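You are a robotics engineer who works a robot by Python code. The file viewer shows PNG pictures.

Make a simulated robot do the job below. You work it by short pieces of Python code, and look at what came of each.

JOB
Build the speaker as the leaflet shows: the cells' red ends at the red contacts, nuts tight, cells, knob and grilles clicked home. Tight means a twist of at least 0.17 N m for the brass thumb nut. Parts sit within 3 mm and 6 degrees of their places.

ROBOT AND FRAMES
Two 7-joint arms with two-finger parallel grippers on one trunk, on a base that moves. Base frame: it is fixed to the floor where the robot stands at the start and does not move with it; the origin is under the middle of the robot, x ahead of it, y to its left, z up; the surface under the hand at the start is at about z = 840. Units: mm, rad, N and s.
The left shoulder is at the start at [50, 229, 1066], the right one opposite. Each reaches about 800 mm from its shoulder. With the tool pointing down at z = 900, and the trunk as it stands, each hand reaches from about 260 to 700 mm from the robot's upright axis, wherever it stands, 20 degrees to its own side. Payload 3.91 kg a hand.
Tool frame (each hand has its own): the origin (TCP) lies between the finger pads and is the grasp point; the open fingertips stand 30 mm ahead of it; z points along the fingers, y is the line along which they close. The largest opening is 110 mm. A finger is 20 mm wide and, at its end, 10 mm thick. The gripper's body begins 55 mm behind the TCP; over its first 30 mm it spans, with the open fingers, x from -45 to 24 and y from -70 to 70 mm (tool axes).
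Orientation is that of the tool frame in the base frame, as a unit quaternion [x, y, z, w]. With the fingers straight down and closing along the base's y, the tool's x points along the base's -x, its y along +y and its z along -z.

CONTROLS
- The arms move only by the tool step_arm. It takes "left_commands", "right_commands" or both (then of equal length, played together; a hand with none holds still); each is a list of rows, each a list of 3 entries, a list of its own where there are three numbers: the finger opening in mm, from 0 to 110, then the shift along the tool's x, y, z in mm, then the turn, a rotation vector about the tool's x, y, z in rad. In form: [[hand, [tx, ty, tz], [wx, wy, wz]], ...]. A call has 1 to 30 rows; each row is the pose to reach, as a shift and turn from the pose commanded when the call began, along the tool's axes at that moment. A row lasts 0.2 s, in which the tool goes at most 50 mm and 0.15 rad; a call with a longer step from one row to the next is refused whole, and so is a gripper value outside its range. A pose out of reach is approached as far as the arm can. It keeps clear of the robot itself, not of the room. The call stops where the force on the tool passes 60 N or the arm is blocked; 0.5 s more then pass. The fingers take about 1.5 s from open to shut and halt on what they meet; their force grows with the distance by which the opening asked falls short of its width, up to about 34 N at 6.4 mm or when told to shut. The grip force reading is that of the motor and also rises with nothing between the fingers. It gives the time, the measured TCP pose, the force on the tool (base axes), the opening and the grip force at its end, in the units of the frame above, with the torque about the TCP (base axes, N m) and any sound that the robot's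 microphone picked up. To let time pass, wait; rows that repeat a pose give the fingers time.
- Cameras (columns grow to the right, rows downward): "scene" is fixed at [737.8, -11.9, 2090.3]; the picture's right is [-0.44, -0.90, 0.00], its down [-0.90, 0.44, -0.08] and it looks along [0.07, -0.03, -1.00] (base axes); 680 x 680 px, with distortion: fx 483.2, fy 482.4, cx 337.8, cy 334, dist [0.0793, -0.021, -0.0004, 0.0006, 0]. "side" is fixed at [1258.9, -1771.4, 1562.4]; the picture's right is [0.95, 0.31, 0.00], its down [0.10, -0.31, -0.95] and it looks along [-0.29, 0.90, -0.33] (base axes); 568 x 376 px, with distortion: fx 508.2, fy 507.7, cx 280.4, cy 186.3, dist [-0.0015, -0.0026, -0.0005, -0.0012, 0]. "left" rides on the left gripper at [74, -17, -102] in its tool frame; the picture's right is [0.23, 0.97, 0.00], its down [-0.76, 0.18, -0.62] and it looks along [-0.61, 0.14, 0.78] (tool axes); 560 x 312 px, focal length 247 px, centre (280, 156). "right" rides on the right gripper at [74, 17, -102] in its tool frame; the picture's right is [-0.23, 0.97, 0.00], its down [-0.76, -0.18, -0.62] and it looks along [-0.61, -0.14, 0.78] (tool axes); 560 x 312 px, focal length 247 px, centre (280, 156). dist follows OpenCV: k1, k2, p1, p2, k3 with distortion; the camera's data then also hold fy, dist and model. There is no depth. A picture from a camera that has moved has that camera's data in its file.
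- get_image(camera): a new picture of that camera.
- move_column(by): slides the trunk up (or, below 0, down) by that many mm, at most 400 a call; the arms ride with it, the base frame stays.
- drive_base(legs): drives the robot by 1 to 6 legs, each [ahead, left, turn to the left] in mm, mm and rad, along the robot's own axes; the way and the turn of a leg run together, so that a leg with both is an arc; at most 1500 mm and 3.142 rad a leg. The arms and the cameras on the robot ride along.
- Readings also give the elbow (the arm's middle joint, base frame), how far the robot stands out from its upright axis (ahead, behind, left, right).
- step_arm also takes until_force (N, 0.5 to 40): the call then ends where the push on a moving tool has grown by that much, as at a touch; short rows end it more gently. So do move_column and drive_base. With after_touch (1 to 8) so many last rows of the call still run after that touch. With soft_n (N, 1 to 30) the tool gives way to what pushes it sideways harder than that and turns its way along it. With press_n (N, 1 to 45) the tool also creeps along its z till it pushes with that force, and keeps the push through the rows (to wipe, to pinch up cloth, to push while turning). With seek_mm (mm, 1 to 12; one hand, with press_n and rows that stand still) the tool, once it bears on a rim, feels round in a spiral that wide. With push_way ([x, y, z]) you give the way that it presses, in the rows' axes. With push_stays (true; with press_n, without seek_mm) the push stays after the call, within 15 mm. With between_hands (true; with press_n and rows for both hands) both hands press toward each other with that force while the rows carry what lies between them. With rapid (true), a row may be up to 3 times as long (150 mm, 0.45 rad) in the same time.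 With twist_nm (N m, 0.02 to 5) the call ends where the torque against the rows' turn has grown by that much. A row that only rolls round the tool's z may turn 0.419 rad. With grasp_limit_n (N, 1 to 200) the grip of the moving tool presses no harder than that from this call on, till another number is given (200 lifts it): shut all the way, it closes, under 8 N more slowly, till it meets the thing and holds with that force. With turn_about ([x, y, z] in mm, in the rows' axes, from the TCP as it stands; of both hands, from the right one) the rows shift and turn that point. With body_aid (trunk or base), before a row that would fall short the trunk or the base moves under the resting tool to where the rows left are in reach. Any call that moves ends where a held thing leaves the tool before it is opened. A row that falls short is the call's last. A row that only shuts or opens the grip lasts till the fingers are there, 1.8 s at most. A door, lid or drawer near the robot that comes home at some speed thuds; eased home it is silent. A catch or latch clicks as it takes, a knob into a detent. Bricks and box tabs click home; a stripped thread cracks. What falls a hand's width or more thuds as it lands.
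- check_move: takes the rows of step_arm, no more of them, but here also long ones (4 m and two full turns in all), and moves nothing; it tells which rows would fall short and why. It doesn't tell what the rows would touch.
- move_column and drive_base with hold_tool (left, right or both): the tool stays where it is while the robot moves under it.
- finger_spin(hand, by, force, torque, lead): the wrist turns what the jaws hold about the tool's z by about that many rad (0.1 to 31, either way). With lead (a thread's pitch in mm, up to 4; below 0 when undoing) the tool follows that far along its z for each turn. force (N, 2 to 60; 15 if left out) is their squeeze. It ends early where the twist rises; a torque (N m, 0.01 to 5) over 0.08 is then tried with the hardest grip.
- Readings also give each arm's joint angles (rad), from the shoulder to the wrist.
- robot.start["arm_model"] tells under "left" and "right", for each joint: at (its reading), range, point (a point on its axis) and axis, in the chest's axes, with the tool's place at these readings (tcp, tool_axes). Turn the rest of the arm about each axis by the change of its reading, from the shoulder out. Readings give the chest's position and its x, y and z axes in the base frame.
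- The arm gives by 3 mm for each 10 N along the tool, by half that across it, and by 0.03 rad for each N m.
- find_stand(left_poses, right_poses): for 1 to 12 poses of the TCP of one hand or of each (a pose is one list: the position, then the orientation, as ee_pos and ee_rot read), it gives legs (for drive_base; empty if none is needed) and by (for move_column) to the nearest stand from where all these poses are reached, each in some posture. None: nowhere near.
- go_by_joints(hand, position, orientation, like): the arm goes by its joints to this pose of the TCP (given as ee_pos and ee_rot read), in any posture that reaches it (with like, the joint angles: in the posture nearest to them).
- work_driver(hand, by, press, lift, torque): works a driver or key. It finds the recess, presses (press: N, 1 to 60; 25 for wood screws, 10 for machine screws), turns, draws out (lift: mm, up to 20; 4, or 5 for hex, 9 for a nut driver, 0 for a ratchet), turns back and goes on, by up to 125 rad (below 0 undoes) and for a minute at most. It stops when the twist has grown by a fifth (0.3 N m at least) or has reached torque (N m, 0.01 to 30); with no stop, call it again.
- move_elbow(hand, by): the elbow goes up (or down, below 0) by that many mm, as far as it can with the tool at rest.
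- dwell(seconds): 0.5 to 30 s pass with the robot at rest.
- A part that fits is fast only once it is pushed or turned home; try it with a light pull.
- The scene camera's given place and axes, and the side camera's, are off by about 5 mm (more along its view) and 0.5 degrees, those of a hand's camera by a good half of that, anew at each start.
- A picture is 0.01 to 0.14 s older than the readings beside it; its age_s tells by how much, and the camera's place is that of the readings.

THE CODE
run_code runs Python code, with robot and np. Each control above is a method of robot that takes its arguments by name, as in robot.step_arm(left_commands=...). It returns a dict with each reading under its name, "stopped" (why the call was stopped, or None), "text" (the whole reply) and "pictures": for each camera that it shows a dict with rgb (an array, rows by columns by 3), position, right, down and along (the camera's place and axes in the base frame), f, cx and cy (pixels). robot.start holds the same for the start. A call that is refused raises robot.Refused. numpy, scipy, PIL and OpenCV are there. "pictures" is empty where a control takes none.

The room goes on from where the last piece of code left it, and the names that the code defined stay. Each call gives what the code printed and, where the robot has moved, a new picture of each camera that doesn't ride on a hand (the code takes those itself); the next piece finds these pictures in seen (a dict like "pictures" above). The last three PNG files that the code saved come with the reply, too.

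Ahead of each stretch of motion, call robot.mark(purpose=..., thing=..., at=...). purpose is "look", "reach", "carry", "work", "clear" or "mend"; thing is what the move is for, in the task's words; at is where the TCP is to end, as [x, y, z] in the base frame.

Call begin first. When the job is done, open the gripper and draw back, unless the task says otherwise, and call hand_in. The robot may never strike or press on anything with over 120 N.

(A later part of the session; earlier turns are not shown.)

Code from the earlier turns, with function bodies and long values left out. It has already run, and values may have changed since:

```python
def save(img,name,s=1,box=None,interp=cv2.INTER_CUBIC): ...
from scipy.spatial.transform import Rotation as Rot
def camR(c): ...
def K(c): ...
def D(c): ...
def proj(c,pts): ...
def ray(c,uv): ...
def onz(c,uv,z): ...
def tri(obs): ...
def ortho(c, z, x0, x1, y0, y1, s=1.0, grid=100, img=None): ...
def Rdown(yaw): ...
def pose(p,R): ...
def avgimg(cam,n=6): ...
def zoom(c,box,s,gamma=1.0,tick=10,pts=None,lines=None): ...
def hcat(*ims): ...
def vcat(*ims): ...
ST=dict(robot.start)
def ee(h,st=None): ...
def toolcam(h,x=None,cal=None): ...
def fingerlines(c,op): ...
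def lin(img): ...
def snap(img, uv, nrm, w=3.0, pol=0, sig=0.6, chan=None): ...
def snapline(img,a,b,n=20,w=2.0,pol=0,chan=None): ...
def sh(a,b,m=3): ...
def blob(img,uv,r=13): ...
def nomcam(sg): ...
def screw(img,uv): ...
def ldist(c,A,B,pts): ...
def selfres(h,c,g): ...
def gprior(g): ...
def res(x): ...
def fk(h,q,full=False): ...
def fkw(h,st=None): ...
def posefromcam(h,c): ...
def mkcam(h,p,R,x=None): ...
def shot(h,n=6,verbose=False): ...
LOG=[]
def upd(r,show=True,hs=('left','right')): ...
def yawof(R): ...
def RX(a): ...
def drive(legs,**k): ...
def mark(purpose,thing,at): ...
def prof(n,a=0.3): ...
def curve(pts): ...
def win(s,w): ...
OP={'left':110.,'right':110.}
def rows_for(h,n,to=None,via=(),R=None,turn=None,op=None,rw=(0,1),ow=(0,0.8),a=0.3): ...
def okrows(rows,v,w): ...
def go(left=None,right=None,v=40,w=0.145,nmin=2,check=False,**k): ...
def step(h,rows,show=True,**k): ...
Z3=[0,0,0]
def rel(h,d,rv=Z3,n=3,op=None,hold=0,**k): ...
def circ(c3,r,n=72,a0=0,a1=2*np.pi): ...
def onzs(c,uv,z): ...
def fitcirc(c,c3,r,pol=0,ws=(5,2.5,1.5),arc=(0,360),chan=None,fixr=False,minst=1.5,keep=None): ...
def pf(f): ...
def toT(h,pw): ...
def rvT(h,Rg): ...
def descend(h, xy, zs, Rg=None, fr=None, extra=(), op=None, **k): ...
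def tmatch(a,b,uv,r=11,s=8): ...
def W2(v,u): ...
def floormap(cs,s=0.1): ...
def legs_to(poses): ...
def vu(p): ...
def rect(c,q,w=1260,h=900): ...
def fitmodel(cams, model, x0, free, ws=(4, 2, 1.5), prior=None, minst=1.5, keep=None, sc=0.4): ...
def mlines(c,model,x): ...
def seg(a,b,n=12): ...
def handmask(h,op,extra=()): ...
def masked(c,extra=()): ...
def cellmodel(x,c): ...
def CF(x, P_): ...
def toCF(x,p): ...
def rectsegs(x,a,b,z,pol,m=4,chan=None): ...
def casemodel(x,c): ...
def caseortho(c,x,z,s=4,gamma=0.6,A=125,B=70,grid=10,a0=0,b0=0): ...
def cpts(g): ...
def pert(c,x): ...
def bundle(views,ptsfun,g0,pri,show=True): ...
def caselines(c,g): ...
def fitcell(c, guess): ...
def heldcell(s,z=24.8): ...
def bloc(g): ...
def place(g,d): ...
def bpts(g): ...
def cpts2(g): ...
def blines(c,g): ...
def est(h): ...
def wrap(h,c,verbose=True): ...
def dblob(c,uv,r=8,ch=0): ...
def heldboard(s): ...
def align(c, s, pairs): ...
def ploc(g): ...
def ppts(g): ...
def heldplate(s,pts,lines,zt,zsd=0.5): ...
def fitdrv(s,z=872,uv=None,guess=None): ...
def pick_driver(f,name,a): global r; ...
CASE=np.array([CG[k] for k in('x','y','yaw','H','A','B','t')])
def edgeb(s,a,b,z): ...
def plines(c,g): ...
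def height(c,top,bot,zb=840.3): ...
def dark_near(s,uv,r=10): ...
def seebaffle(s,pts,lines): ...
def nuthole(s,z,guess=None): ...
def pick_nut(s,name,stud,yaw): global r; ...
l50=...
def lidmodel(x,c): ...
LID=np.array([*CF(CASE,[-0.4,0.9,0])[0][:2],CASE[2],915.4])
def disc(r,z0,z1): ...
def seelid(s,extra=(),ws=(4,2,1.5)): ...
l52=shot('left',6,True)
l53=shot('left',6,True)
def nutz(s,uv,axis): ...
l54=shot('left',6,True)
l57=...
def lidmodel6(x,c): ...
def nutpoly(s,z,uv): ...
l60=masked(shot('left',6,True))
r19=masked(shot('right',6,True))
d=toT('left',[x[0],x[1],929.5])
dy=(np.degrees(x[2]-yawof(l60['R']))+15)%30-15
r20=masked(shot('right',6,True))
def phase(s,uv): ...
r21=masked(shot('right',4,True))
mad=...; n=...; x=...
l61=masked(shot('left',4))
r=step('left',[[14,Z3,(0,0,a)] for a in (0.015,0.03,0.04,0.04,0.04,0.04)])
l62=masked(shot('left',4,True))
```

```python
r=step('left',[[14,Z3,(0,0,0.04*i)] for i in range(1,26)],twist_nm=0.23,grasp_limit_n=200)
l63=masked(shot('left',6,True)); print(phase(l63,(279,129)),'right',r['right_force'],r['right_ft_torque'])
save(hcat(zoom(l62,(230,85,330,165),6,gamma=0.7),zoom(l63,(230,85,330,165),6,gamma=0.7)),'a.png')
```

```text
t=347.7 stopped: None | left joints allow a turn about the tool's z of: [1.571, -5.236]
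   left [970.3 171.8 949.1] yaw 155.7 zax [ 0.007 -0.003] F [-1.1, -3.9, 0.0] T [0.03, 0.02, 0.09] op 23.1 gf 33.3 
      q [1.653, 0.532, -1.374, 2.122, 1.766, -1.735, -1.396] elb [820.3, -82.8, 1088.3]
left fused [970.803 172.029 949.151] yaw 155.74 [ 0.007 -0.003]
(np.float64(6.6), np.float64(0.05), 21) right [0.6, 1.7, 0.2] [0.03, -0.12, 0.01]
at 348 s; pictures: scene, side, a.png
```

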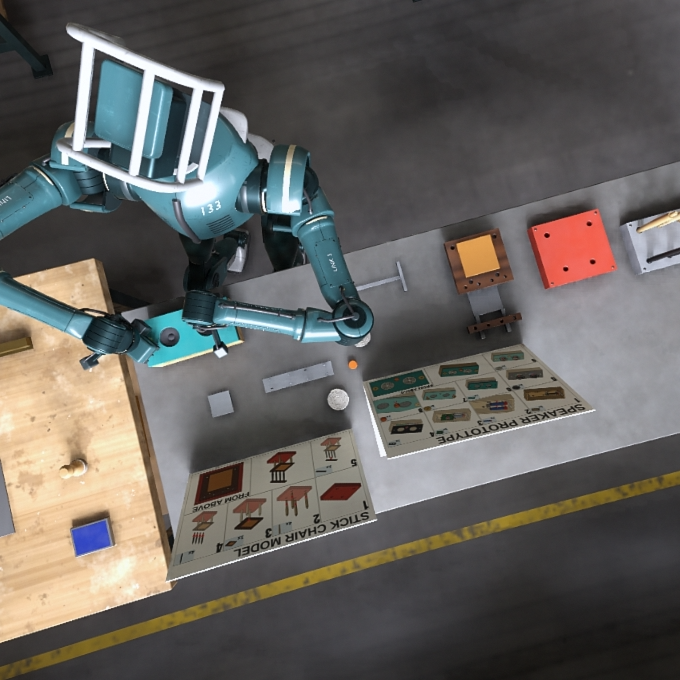

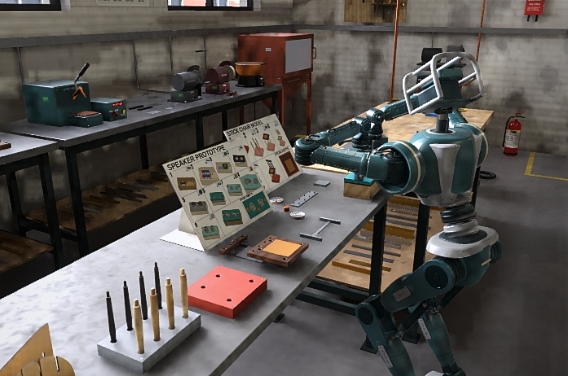

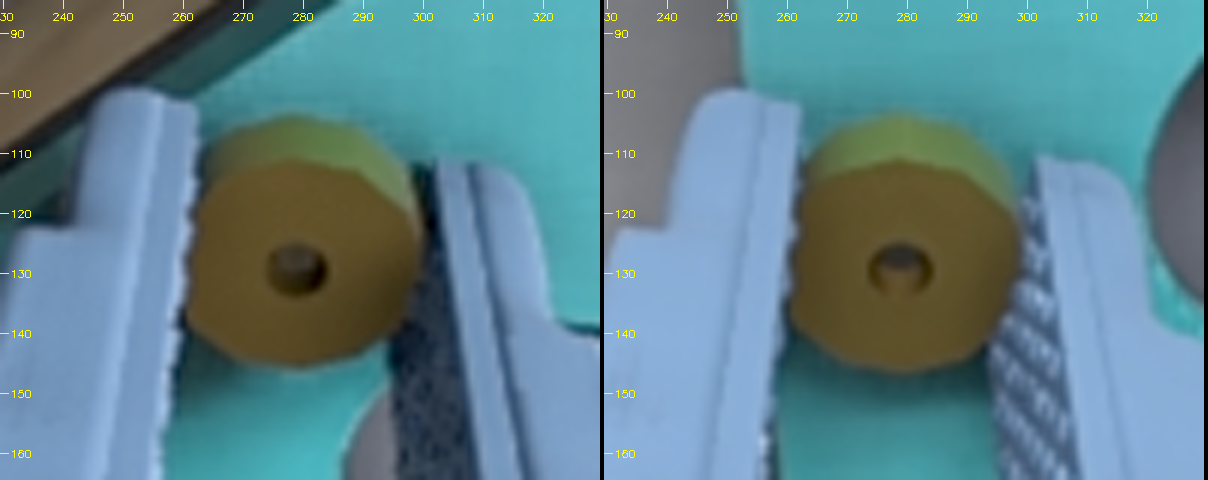

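```python
import inspect, time
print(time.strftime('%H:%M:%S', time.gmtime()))
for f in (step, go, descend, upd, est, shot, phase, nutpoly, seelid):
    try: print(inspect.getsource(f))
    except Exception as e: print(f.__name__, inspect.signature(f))
print(OP)
for h in ('left','right'):
    p,R=est(h); print(h,p,np.degrees(yawof(R)))
sL=shot('left',3); sR=shot('right',3)
save(vcat([zoom(sL,(0,0,560,312),2),zoom(sR,(0,0,560,312),2)]),'a.png')
```

```text
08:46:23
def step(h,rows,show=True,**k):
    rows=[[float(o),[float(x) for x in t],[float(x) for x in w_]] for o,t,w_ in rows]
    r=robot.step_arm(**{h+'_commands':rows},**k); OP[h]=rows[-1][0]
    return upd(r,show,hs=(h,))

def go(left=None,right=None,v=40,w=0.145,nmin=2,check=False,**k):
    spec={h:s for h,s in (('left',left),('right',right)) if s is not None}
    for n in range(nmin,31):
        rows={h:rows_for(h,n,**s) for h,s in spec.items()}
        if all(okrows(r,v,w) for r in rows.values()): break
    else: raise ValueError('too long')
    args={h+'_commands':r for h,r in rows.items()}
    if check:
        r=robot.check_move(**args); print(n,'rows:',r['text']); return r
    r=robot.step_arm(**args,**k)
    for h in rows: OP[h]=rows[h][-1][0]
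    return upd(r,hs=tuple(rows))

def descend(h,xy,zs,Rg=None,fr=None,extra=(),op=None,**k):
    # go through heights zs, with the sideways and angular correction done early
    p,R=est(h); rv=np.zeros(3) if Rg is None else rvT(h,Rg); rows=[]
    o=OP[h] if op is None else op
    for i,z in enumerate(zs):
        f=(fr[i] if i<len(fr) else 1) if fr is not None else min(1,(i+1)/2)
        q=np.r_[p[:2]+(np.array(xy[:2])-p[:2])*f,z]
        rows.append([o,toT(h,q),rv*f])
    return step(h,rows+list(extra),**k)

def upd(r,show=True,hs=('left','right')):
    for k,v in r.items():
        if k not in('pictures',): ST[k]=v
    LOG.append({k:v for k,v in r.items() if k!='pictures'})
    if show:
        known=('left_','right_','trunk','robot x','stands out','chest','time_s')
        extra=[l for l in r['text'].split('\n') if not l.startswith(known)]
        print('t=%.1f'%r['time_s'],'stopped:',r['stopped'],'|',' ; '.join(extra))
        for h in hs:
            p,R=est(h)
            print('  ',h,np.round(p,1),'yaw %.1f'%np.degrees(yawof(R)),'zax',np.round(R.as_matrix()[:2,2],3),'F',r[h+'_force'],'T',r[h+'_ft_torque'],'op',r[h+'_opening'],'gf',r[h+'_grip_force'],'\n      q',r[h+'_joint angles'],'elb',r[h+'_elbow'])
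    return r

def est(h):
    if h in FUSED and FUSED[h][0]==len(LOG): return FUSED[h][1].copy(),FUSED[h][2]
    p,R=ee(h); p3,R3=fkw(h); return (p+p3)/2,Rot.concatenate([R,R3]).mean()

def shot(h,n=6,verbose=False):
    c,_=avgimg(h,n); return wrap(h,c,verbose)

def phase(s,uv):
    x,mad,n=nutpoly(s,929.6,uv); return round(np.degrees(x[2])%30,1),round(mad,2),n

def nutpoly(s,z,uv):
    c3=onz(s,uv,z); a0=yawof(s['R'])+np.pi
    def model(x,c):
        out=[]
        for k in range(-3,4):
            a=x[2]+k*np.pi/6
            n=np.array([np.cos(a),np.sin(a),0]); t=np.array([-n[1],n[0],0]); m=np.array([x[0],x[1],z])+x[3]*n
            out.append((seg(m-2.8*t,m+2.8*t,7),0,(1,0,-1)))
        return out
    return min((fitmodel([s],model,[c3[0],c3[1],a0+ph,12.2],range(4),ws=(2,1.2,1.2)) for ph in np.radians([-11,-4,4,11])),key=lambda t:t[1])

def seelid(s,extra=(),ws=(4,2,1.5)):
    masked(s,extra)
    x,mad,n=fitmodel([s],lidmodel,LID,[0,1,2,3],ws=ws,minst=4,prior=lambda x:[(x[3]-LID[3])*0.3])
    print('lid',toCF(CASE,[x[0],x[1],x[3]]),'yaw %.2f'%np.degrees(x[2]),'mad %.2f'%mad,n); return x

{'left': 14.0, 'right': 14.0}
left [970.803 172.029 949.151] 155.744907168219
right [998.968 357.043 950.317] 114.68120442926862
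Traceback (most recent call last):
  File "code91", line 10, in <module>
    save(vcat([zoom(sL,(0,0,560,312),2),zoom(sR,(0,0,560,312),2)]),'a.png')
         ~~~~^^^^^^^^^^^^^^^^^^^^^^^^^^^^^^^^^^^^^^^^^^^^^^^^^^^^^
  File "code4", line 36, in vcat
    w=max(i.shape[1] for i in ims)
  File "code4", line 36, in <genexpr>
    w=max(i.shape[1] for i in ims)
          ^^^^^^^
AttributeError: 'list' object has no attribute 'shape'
at 348 s; pictures: none, as the robot has not moved
```

```python
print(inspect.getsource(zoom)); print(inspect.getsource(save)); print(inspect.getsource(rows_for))
save(vcat(zoom(sL,(0,0,560,312),2),zoom(sR,(0,0,560,312),2)),'a.png')
print(phase(sL,(279,129)),phase(sR,(275,126)))
for k in ST:
    if k!='text': print(k,ST[k])
print([ (j['range']) for j in robot.start['arm_model']['left']['joints']] if 'joints' in robot.start['arm_model']['left'] else robot.start['arm_model']['left'])
for l in LOG[-12:]:
    print('-----'); print(l['text'][:1500] if 'roll' in l['text'] else (l['time_s'],l['stopped'],l['left_force'],l['left_ft_torque'],l['right_force'],l['right_ft_torque']))
```

```text
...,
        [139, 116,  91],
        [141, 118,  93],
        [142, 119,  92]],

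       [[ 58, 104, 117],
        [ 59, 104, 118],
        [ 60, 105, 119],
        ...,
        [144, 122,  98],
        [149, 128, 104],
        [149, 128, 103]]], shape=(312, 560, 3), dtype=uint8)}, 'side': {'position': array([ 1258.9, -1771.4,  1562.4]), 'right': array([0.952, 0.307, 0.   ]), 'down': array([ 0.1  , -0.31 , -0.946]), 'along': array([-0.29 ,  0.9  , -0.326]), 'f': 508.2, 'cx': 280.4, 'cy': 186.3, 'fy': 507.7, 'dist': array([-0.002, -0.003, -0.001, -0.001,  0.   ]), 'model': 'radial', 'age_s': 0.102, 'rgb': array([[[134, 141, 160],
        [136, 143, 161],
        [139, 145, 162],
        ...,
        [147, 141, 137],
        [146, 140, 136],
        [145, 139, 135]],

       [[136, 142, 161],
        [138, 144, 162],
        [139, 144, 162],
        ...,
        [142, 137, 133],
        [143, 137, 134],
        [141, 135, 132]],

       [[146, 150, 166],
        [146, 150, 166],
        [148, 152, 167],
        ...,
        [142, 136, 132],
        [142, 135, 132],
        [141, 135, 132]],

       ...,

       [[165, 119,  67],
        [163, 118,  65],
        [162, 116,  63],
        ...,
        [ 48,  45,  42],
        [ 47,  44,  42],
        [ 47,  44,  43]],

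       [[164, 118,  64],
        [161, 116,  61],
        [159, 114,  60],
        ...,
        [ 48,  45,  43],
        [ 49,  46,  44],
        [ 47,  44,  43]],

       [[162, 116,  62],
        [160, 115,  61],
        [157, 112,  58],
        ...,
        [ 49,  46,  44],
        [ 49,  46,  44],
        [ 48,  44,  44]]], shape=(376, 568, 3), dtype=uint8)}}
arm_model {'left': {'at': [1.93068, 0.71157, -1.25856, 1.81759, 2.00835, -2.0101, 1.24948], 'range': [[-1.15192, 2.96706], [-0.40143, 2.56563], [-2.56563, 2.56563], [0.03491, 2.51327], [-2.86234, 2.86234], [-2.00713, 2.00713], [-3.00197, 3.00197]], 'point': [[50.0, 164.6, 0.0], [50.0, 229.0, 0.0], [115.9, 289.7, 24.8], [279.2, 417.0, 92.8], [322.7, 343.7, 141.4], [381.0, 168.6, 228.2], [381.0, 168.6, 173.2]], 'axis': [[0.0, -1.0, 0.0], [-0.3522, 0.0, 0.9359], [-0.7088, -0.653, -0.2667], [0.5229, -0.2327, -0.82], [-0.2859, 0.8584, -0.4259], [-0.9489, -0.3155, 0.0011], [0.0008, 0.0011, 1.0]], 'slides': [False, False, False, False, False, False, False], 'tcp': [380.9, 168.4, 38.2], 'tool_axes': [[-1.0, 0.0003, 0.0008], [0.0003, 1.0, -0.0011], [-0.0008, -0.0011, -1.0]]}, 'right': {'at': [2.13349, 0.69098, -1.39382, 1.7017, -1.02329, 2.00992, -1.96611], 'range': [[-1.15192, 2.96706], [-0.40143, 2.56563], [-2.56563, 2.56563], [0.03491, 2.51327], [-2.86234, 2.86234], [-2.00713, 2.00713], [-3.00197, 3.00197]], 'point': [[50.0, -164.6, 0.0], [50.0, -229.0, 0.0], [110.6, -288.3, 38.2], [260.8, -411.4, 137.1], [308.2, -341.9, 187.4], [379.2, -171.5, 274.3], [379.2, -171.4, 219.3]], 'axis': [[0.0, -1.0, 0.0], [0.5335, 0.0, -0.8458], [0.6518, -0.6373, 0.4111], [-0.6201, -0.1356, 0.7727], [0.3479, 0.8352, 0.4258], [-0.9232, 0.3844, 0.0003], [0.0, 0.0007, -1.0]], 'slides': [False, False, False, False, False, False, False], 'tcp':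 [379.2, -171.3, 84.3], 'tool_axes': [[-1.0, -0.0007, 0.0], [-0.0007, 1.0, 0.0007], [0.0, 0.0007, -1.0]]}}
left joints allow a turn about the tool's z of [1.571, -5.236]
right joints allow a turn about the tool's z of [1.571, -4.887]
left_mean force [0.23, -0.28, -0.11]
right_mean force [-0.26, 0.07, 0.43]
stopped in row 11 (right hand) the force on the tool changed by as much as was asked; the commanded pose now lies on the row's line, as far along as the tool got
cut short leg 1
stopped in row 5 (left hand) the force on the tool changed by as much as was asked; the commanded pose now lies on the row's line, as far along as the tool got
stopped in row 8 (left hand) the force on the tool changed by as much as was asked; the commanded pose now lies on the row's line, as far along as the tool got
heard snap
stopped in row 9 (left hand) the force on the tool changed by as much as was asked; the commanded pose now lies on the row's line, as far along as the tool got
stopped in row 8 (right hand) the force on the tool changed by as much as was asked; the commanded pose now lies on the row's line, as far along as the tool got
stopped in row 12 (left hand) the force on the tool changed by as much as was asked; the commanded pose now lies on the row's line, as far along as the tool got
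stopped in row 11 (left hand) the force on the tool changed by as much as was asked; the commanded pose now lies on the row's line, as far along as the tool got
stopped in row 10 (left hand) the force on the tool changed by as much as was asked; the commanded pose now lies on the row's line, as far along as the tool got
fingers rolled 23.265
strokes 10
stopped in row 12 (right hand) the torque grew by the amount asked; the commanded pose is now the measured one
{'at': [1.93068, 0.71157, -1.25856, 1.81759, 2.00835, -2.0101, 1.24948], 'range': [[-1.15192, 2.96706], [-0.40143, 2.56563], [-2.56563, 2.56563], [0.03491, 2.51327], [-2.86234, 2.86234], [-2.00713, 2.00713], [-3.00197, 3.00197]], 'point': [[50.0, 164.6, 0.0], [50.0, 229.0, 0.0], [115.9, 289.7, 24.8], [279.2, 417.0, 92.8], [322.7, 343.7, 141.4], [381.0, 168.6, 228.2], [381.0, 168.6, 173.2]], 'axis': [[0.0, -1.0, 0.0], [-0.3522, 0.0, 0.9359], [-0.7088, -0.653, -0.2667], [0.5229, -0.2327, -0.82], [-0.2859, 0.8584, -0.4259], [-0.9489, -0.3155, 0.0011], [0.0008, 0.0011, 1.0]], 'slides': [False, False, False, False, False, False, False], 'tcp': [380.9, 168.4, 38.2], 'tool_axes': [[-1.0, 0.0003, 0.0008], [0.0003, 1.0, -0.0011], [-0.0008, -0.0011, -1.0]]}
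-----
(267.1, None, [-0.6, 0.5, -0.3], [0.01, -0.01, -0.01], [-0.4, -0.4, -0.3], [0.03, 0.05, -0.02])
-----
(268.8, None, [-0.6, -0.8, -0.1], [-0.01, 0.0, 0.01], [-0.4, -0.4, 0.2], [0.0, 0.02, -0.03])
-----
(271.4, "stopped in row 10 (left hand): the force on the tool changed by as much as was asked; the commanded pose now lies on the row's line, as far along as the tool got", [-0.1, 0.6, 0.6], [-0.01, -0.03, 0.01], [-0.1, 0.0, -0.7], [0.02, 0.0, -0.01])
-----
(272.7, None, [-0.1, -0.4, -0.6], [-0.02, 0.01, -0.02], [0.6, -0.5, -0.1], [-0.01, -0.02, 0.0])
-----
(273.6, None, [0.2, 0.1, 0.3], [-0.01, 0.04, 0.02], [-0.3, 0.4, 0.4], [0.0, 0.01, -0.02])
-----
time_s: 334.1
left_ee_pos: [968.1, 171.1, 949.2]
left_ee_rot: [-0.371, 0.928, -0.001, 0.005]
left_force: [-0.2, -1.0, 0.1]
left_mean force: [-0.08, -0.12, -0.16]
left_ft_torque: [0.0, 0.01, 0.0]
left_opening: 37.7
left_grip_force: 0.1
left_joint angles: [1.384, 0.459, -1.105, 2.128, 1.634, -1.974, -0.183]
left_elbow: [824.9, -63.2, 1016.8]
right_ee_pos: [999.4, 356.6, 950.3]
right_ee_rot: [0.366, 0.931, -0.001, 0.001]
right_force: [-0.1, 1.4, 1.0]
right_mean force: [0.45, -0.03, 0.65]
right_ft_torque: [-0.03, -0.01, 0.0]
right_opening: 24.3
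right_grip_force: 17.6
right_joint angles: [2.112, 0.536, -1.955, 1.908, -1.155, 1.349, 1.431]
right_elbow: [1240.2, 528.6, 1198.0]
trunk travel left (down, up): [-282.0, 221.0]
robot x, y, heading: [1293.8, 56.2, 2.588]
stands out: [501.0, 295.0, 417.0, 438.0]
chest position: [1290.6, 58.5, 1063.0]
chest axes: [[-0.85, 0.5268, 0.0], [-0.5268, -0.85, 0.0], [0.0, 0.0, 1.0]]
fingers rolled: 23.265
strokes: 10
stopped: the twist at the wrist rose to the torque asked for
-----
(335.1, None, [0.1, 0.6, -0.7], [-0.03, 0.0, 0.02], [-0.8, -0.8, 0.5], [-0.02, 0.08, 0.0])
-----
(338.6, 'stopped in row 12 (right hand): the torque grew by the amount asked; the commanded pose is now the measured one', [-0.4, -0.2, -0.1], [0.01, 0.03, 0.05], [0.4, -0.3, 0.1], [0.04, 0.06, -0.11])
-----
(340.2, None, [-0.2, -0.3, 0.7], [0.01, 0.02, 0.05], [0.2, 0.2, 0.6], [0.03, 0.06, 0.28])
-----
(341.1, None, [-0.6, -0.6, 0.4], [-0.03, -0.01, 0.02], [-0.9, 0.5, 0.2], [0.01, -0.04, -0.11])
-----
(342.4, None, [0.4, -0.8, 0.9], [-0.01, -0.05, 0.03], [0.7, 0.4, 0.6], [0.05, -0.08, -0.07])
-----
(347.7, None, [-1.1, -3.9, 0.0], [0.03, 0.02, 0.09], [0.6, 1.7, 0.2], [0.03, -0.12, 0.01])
at 348 s; pictures: a.png
```

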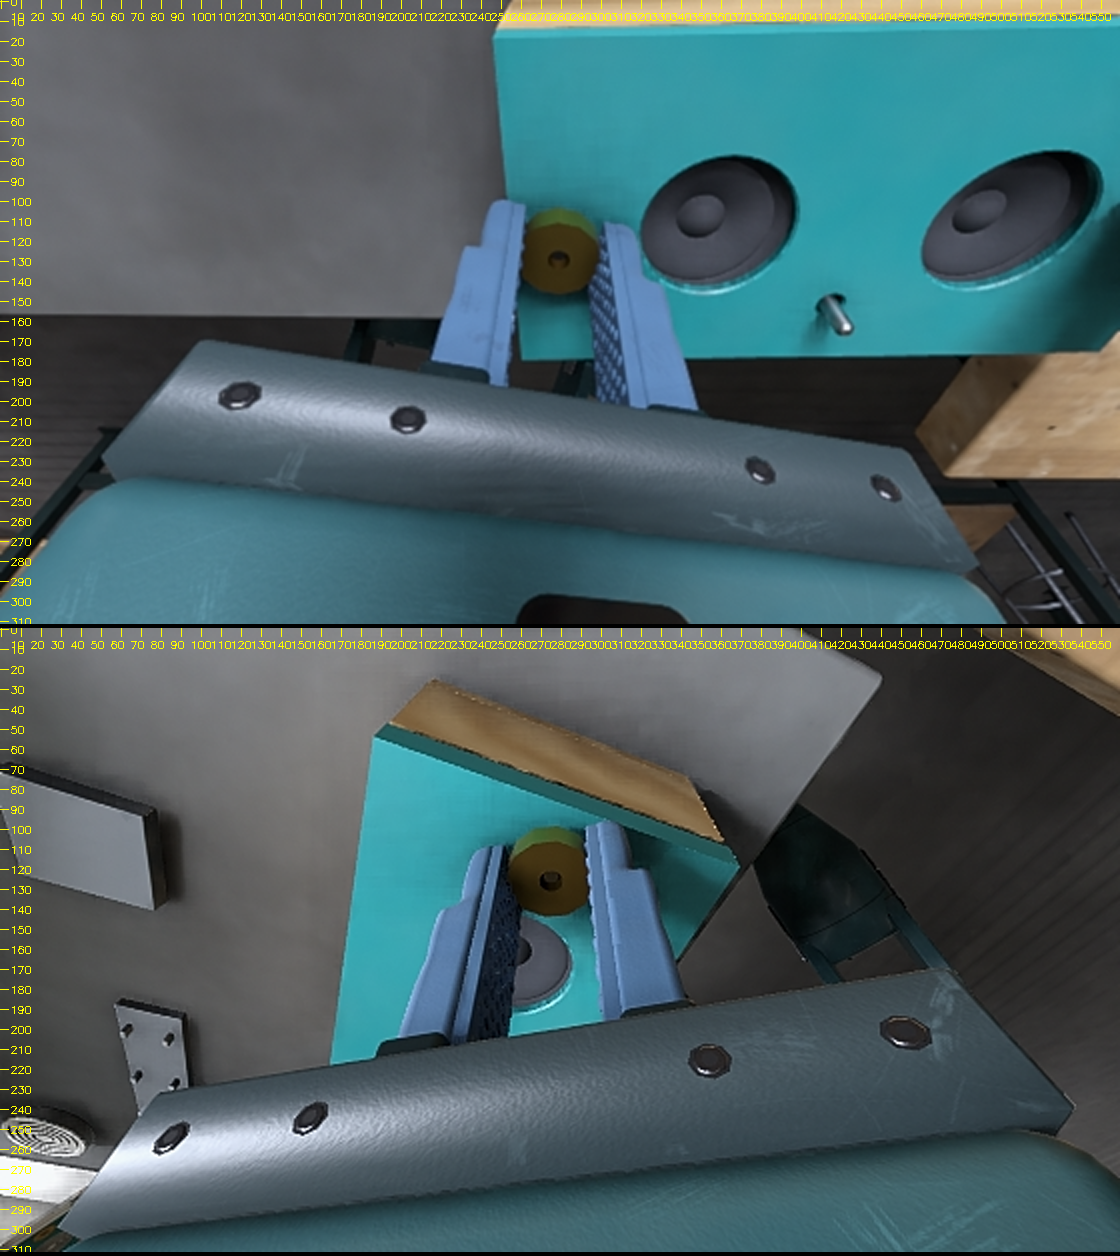

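```python
sL=shot('left',10); sR=shot('right',10)
save(hcat(zoom(sL,(250,95,310,155),11,0.6),zoom(sR,(245,92,305,152),11,0.6)),'a.png')
print(phase(sL,(279,129)),phase(sR,(275,126)))
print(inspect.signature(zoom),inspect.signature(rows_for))
print(LOG[-1]['text'])
for l in LOG[-30:]:
    if 'fingers rolled' in l['text']: print(l['text'][-200:])
```

```text
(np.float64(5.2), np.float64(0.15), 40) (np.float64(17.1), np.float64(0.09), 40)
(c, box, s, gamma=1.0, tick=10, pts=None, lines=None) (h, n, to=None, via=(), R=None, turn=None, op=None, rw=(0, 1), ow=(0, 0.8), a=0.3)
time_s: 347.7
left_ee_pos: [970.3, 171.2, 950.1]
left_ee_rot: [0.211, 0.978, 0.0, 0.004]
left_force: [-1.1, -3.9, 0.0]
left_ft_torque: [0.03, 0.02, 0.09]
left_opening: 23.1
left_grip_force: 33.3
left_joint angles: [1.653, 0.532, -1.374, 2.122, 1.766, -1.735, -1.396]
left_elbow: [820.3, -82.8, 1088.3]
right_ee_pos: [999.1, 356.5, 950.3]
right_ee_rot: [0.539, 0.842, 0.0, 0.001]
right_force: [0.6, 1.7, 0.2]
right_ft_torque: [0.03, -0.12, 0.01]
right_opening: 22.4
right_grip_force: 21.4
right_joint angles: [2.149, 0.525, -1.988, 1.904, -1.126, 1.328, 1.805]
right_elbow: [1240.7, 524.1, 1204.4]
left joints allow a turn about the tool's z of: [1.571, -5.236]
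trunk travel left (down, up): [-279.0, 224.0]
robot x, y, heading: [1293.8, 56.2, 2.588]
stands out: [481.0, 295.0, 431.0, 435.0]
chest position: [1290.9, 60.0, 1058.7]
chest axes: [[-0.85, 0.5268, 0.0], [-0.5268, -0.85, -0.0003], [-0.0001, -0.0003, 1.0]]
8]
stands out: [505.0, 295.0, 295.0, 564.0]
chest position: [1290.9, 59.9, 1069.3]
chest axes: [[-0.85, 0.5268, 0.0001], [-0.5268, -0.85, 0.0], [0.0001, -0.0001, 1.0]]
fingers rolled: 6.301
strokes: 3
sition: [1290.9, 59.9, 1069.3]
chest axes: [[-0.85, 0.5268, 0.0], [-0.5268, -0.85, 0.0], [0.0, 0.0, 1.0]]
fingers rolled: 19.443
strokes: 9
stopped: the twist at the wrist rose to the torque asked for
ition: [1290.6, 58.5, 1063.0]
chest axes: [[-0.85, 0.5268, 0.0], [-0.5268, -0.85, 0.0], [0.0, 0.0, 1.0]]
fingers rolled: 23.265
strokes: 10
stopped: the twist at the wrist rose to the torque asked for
at 348 s; pictures: a.png
```

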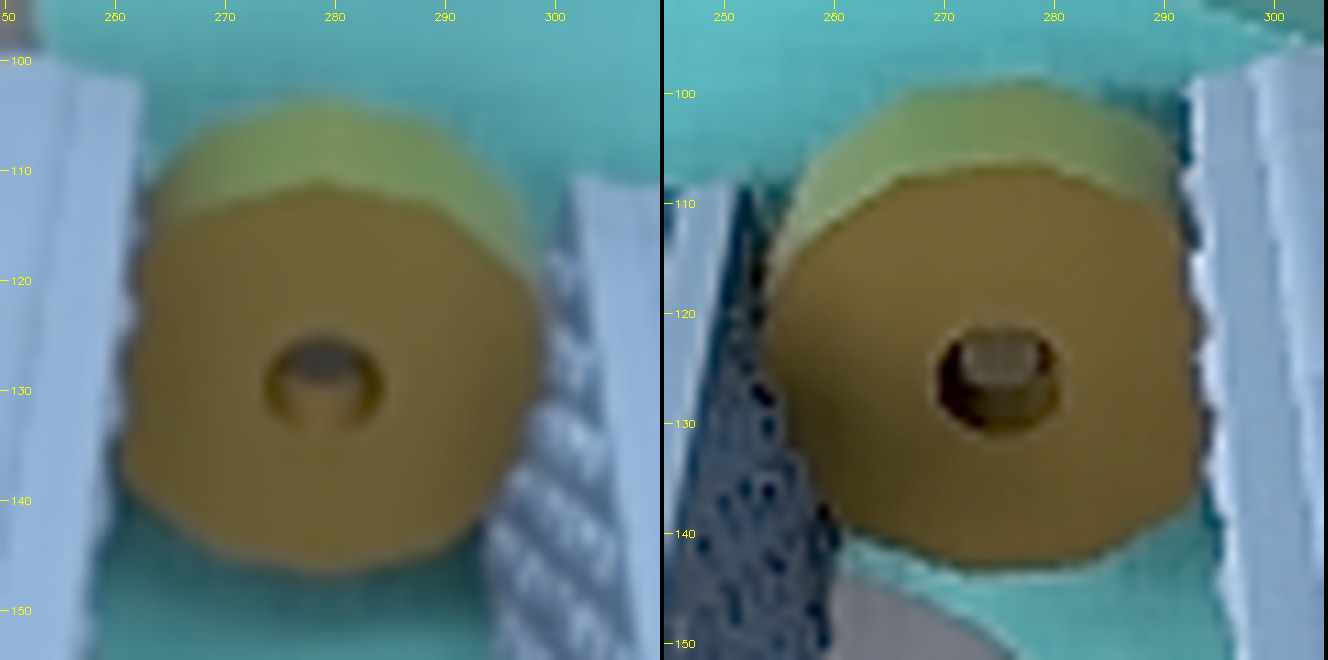

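```python
for l in LOG[-26:]:
    o=[l['time_s']]
    for h in ('left','right'):
        o+= [h[0], l[h+'_ee_pos'], round(np.degrees(yawof(Rot.from_quat(l[h+'_ee_rot']))),1), l[h+'_joint angles'][5:], l[h+'_ft_torque'][2], l[h+'_opening']]
    print(*o, 'ROLL' if 'fingers rolled' in l['text'] else '')
```

```text
172.8 l [985.5, 265.9, 951.9] -8.6 [-1.515, 1.957] -0.01 41.3 r [1096.3, 502.8, 1009.1] 169.8 [1.637, 0.48] 0.04 62.2 
175.4 l [984.6, 265.5, 941.2] -8.6 [-1.503, 1.962] -0.01 41.3 r [1096.4, 502.7, 1009.1] 169.8 [1.637, 0.48] 0.01 62.2 
176.0 l [987.0, 265.4, 942.7] -8.6 [-1.503, 1.965] -0.02 52.4 r [1096.4, 502.7, 1009.2] 169.8 [1.637, 0.48] -0.01 62.2 
179.3 l [702.5, 257.2, 903.8] -44.9 [-1.569, 0.398] 0.01 44.3 r [1104.9, 533.9, 1009.7] 129.9 [1.653, 1.065] -0.02 44.1 
181.0 l [700.6, 257.3, 871.7] -45.4 [-1.522, 0.391] -0.02 44.3 r [1104.9, 533.8, 1009.6] 130.0 [1.653, 1.065] -0.01 44.1 
182.3 l [700.4, 256.8, 871.6] -45.3 [-1.518, 0.391] -0.01 23.5 r [1105.0, 533.9, 1009.6] 130.0 [1.653, 1.065] -0.01 44.1 
185.5 l [1000.5, 359.3, 990.0] -50.2 [-1.642, 1.121] 0.02 23.5 r [1104.9, 534.0, 1009.6] 130.0 [1.653, 1.065] -0.04 44.1 
187.1 l [998.5, 359.7, 960.0] -50.2 [-1.599, 1.129] -0.02 23.5 r [1104.9, 533.9, 1009.6] 130.0 [1.653, 1.065] 0.0 44.1 
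189.4 l [997.7, 359.6, 953.8] -50.2 [-1.59, 1.133] 0.01 23.3 r [1104.9, 533.8, 1009.6] 130.0 [1.653, 1.065] -0.03 44.1 
201.4 l [998.2, 358.3, 953.0] 128.6 [-1.868, -2.012] 0.01 37.5 r [1105.0, 533.8, 1009.7] 130.0 [1.653, 1.065] -0.01 44.1 ROLL
257.3 l [999.4, 357.4, 950.3] -108.6 [-2.005, 0.099] -0.01 36.8 r [1104.9, 533.8, 1009.6] 130.0 [1.653, 1.065] 0.04 44.1 ROLL
261.1 l [694.2, 141.1, 903.8] -60.3 [-1.606, 0.157] 0.03 43.7 r [999.1, 358.4, 990.1] 130.0 [1.417, 1.511] -0.01 44.1 
262.9 l [694.6, 141.9, 871.8] -59.7 [-1.555, 0.169] 0.0 43.7 r [999.1, 358.6, 990.2] 130.0 [1.415, 1.511] -0.01 44.1 
264.3 l [692.7, 142.4, 872.0] -59.7 [-1.557, 0.166] 0.0 24.2 r [999.1, 358.5, 990.2] 130.0 [1.415, 1.511] 0.01 44.1 
267.1 l [971.0, 173.2, 992.4] -59.7 [-1.674, 1.084] -0.01 23.9 r [999.4, 357.3, 966.5] 130.0 [1.37, 1.534] -0.02 40.3 
268.8 l [969.9, 174.1, 961.9] -59.7 [-1.628, 1.094] 0.01 23.9 r [999.3, 357.5, 966.7] 130.0 [1.37, 1.534] -0.03 40.3 
271.4 l [969.2, 173.2, 953.1] -59.7 [-1.618, 1.096] 0.01 23.9 r [999.4, 357.4, 966.7] 130.0 [1.37, 1.534] -0.01 40.3 
272.7 l [969.2, 173.2, 953.1] -59.7 [-1.618, 1.096] -0.02 23.9 r [998.9, 355.7, 950.4] 137.1 [1.349, 1.433] 0.0 40.3 
273.6 l [969.3, 173.2, 953.1] -59.7 [-1.618, 1.096] 0.02 23.9 r [999.4, 356.6, 950.3] 137.1 [1.349, 1.431] -0.02 24.3 
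334.1 l [968.1, 171.1, 949.2] -136.4 [-1.974, -0.183] 0.0 37.7 r [999.4, 356.6, 950.3] 137.1 [1.349, 1.431] 0.0 24.3 ROLL
335.1 l [970.0, 172.4, 948.6] -145.0 [-1.904, -0.337] 0.02 23.3 r [999.4, 356.6, 950.3] 137.1 [1.346, 1.433] 0.0 24.3 
338.6 l [970.0, 172.5, 948.6] -145.0 [-1.906, -0.335] 0.05 23.3 r [999.1, 356.5, 950.3] 115.5 [1.319, 1.794] -0.11 22.3 
340.2 l [970.0, 172.5, 948.6] -145.0 [-1.906, -0.335] 0.05 23.3 r [999.1, 356.3, 950.3] 113.2 [1.316, 1.836] 0.28 22.5 
341.1 l [970.0, 172.5, 948.6] -145.0 [-1.906, -0.335] 0.02 23.3 r [999.1, 356.4, 950.3] 114.5 [1.318, 1.813] -0.11 22.6 
342.4 l [970.0, 172.5, 948.6] -147.0 [-1.826, -0.382] 0.03 23.3 r [999.1, 356.4, 950.3] 114.6 [1.326, 1.806] -0.07 22.4 
347.7 l [970.3, 171.2, 950.1] 155.7 [-1.735, -1.396] 0.09 23.1 r [999.1, 356.5, 950.3] 114.7 [1.328, 1.805] 0.01 22.4
at 348 s; pictures: none, as the robot has not moved
```

```python
for s,uv in ((sL,(279,129)),(sR,(275,126))):
    for z in (929,930,931):
        x,mad,n=nutpoly(s,z,uv); print(z,np.round(x,2),np.round(s['R'].inv().apply(np.r_[x[:2],z]-s['p']),2))
xl=seelid(sL,[disc(14,915,932)]) if False else None
```

```text
929 [972.48 171.65   5.87  11.7 ] [-1.52  0.35 20.16]
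930 [971.8  171.76   5.85  11.64] [-0.86  0.16 19.16]
931 [971.17 171.89   5.85  11.53] [-0.24  0.03 18.15]
929 [998.87 355.43   5.03  11.73] [-1.09 -0.42 21.61]
930 [998.62 356.3    5.01  11.86] [-0.2  -0.29 20.61]
931 [998.5  357.     4.99  11.86] [ 0.48 -0.11 19.61]
at 348 s; pictures: none, as the robot has not moved
```

```python
mark('work','brass thumb nut',[970.3,171,949])
p,R=est('left'); d=R.inv().apply([-0.2,-0.8,-0.1])
n=24
rows=[[14,d*min(1,(i+1)/5),(0,0,0.035*(i+1))] for i in range(n)]
r=step('left',rows,twist_nm=0.16)
sL=shot('left',6); print(phase(sL,(279,129)))
print(r['right_force'],r['right_ft_torque'])
save(zoom(sL,(0,0,560,312),2),'a.png')
```

```text
t=352.7 stopped: None | left joints allow a turn about the tool's z of: [0.698, -6.109]
   left [970.6 171.3 948.6] yaw 107.8 zax [ 0.006 -0.004] F [-2.1, -3.9, -0.4] T [0.0, -0.01, 0.13] op 23.0 gf 33.3 
      q [1.621, 0.527, -1.34, 2.124, 1.751, -1.765, -2.227] elb [818.7, -81.0, 1078.3]
(np.float64(16.0), np.float64(0.16), 43)
[1.4, 1.9, 1.3] [-0.04, 0.08, 0.03]
at 353 s; pictures: scene, side, a.png
```

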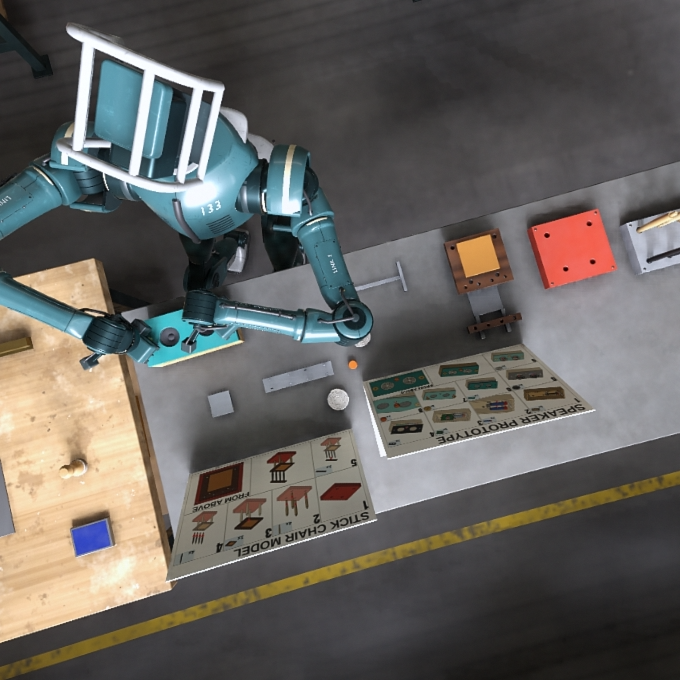

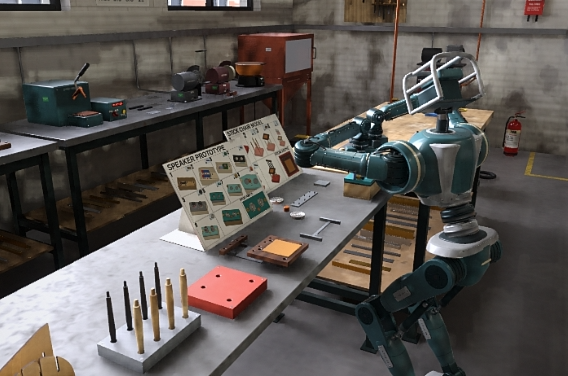

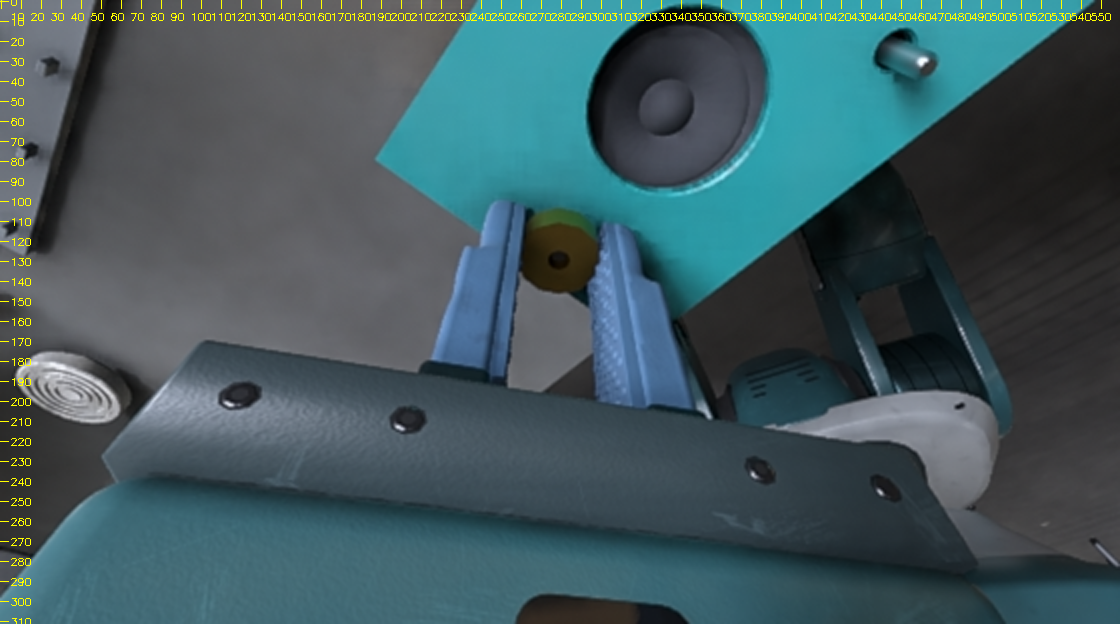

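```python
mark('work','brass thumb nut',[970,171,949])
p,R=est('left'); d=R.inv().apply([-0.5,-0.3,0.3])
A=-np.radians(149)
rows=[[32,Z3,Z3]]+[[32,Z3,(0,0,A*f)] for f in (0.1,0.25,0.4,0.55,0.7,0.85,0.96,1)]
r=step('left',rows)
sL=shot('left',6); print(phase(sL,(279,129)))
x,mad,n=nutpoly(sL,930,(279,129)); print(np.round(x,2),np.round(sL['R'].inv().apply(np.r_[x[:2],930]-sL['p']),2))
print(r['right_force'],r['right_ft_torque'])
save(zoom(sL,(0,0,560,312),2),'a.png')
```

```text
t=355.5 stopped: None | left joints allow a turn about the tool's z of: [3.316, -3.491]
   left [970.3 172.3 948.8] yaw -103.4 zax [ 0.006 -0.   ] F [0.5, -0.4, -0.3] T [-0.02, -0.01, -0.02] op 31.6 gf 0.1 
      q [1.77, 0.548, -1.496, 2.124, 1.815, -1.628, 0.34] elb [824.1, -92.3, 1113.7]
(np.float64(16.5), np.float64(0.08), 49)
[969.57 173.29   1.34  12.08] [-0.75  0.96 18.83]
[0.6, 1.0, 0.2] [0.02, 0.09, 0.03]
at 355 s; pictures: scene, side, a.png
```

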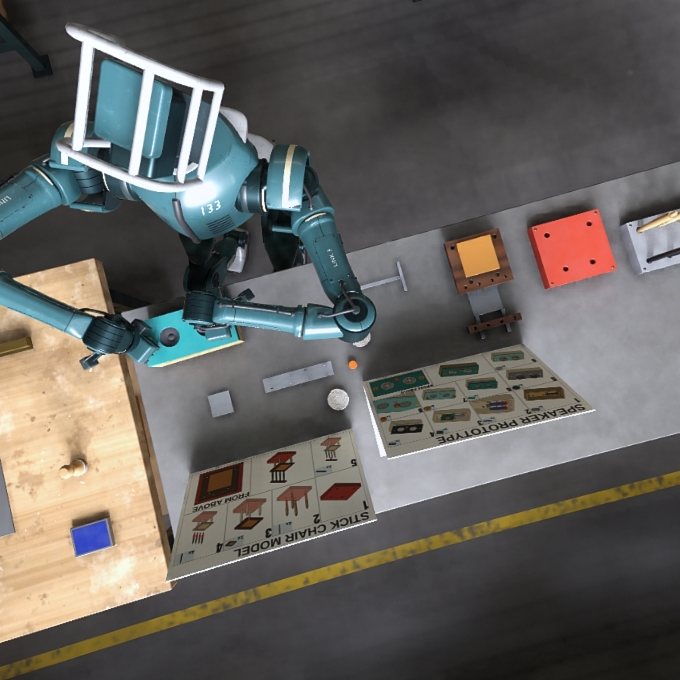

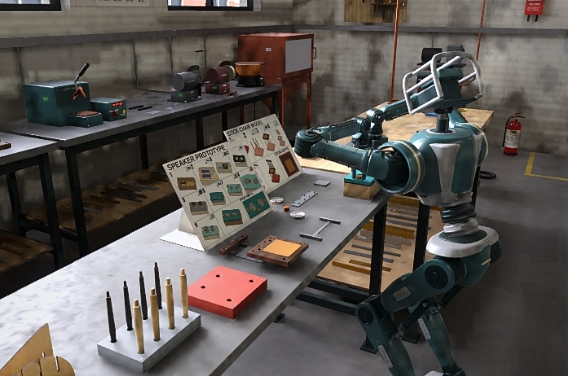

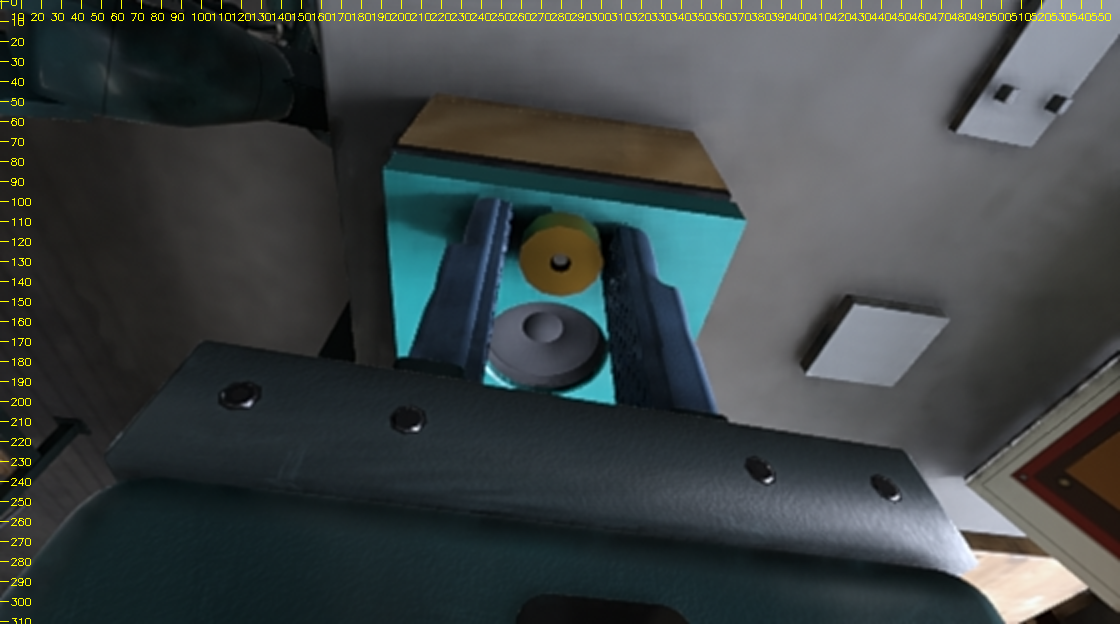

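```python
sL=shot('left',10); sR=shot('right',10)
save(vcat(zoom(sL,(180,35,385,150),6,0.6),zoom(sR,(175,15,380,135),6,0.6)),'a.png')
cs,_=avgimg('side',10)
save(zoom(cs,(325,150,405,210),14,0.7),'b.png')
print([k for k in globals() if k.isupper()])
print(LID, CASE); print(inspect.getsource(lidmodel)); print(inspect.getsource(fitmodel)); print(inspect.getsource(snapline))
```

```text
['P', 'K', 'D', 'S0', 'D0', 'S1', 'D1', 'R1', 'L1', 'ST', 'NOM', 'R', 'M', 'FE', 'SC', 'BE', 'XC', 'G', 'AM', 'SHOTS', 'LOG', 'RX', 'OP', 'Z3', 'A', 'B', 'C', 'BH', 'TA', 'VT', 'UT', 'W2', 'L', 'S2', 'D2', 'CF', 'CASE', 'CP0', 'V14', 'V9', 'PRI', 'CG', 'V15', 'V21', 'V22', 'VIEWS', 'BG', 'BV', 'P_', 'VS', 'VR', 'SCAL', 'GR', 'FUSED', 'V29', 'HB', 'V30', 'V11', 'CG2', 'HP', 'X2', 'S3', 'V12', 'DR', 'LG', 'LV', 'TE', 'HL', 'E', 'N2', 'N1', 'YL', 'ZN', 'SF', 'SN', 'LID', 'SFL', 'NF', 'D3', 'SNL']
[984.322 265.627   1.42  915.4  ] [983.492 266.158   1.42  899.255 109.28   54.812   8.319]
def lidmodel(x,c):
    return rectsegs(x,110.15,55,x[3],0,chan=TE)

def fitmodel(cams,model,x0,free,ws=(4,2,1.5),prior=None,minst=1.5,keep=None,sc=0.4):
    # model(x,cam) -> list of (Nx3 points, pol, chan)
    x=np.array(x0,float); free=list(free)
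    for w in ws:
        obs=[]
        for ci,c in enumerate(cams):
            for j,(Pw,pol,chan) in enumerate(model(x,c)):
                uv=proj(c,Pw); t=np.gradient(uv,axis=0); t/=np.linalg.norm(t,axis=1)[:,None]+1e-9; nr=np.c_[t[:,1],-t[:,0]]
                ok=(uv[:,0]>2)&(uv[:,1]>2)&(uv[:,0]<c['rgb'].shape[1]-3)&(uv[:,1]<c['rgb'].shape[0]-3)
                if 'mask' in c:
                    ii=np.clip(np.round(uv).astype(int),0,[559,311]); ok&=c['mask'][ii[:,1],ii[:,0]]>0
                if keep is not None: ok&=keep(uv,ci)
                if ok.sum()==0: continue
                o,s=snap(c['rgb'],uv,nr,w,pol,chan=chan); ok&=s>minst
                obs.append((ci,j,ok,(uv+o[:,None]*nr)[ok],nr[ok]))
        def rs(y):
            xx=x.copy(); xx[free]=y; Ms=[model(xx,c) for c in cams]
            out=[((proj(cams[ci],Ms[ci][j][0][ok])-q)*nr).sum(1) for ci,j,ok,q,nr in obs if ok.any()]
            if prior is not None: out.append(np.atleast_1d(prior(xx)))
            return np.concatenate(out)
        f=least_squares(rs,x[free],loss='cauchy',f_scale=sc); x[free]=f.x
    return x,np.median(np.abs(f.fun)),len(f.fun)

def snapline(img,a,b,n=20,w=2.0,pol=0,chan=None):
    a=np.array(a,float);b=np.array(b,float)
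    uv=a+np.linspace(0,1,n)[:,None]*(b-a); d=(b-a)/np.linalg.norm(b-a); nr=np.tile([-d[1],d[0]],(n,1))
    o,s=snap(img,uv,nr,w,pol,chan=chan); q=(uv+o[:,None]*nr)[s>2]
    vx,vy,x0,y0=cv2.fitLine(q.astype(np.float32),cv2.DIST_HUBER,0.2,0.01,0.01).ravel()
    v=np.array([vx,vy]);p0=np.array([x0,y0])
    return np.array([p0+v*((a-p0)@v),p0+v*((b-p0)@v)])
at 355 s; pictures: a.png, b.png
```

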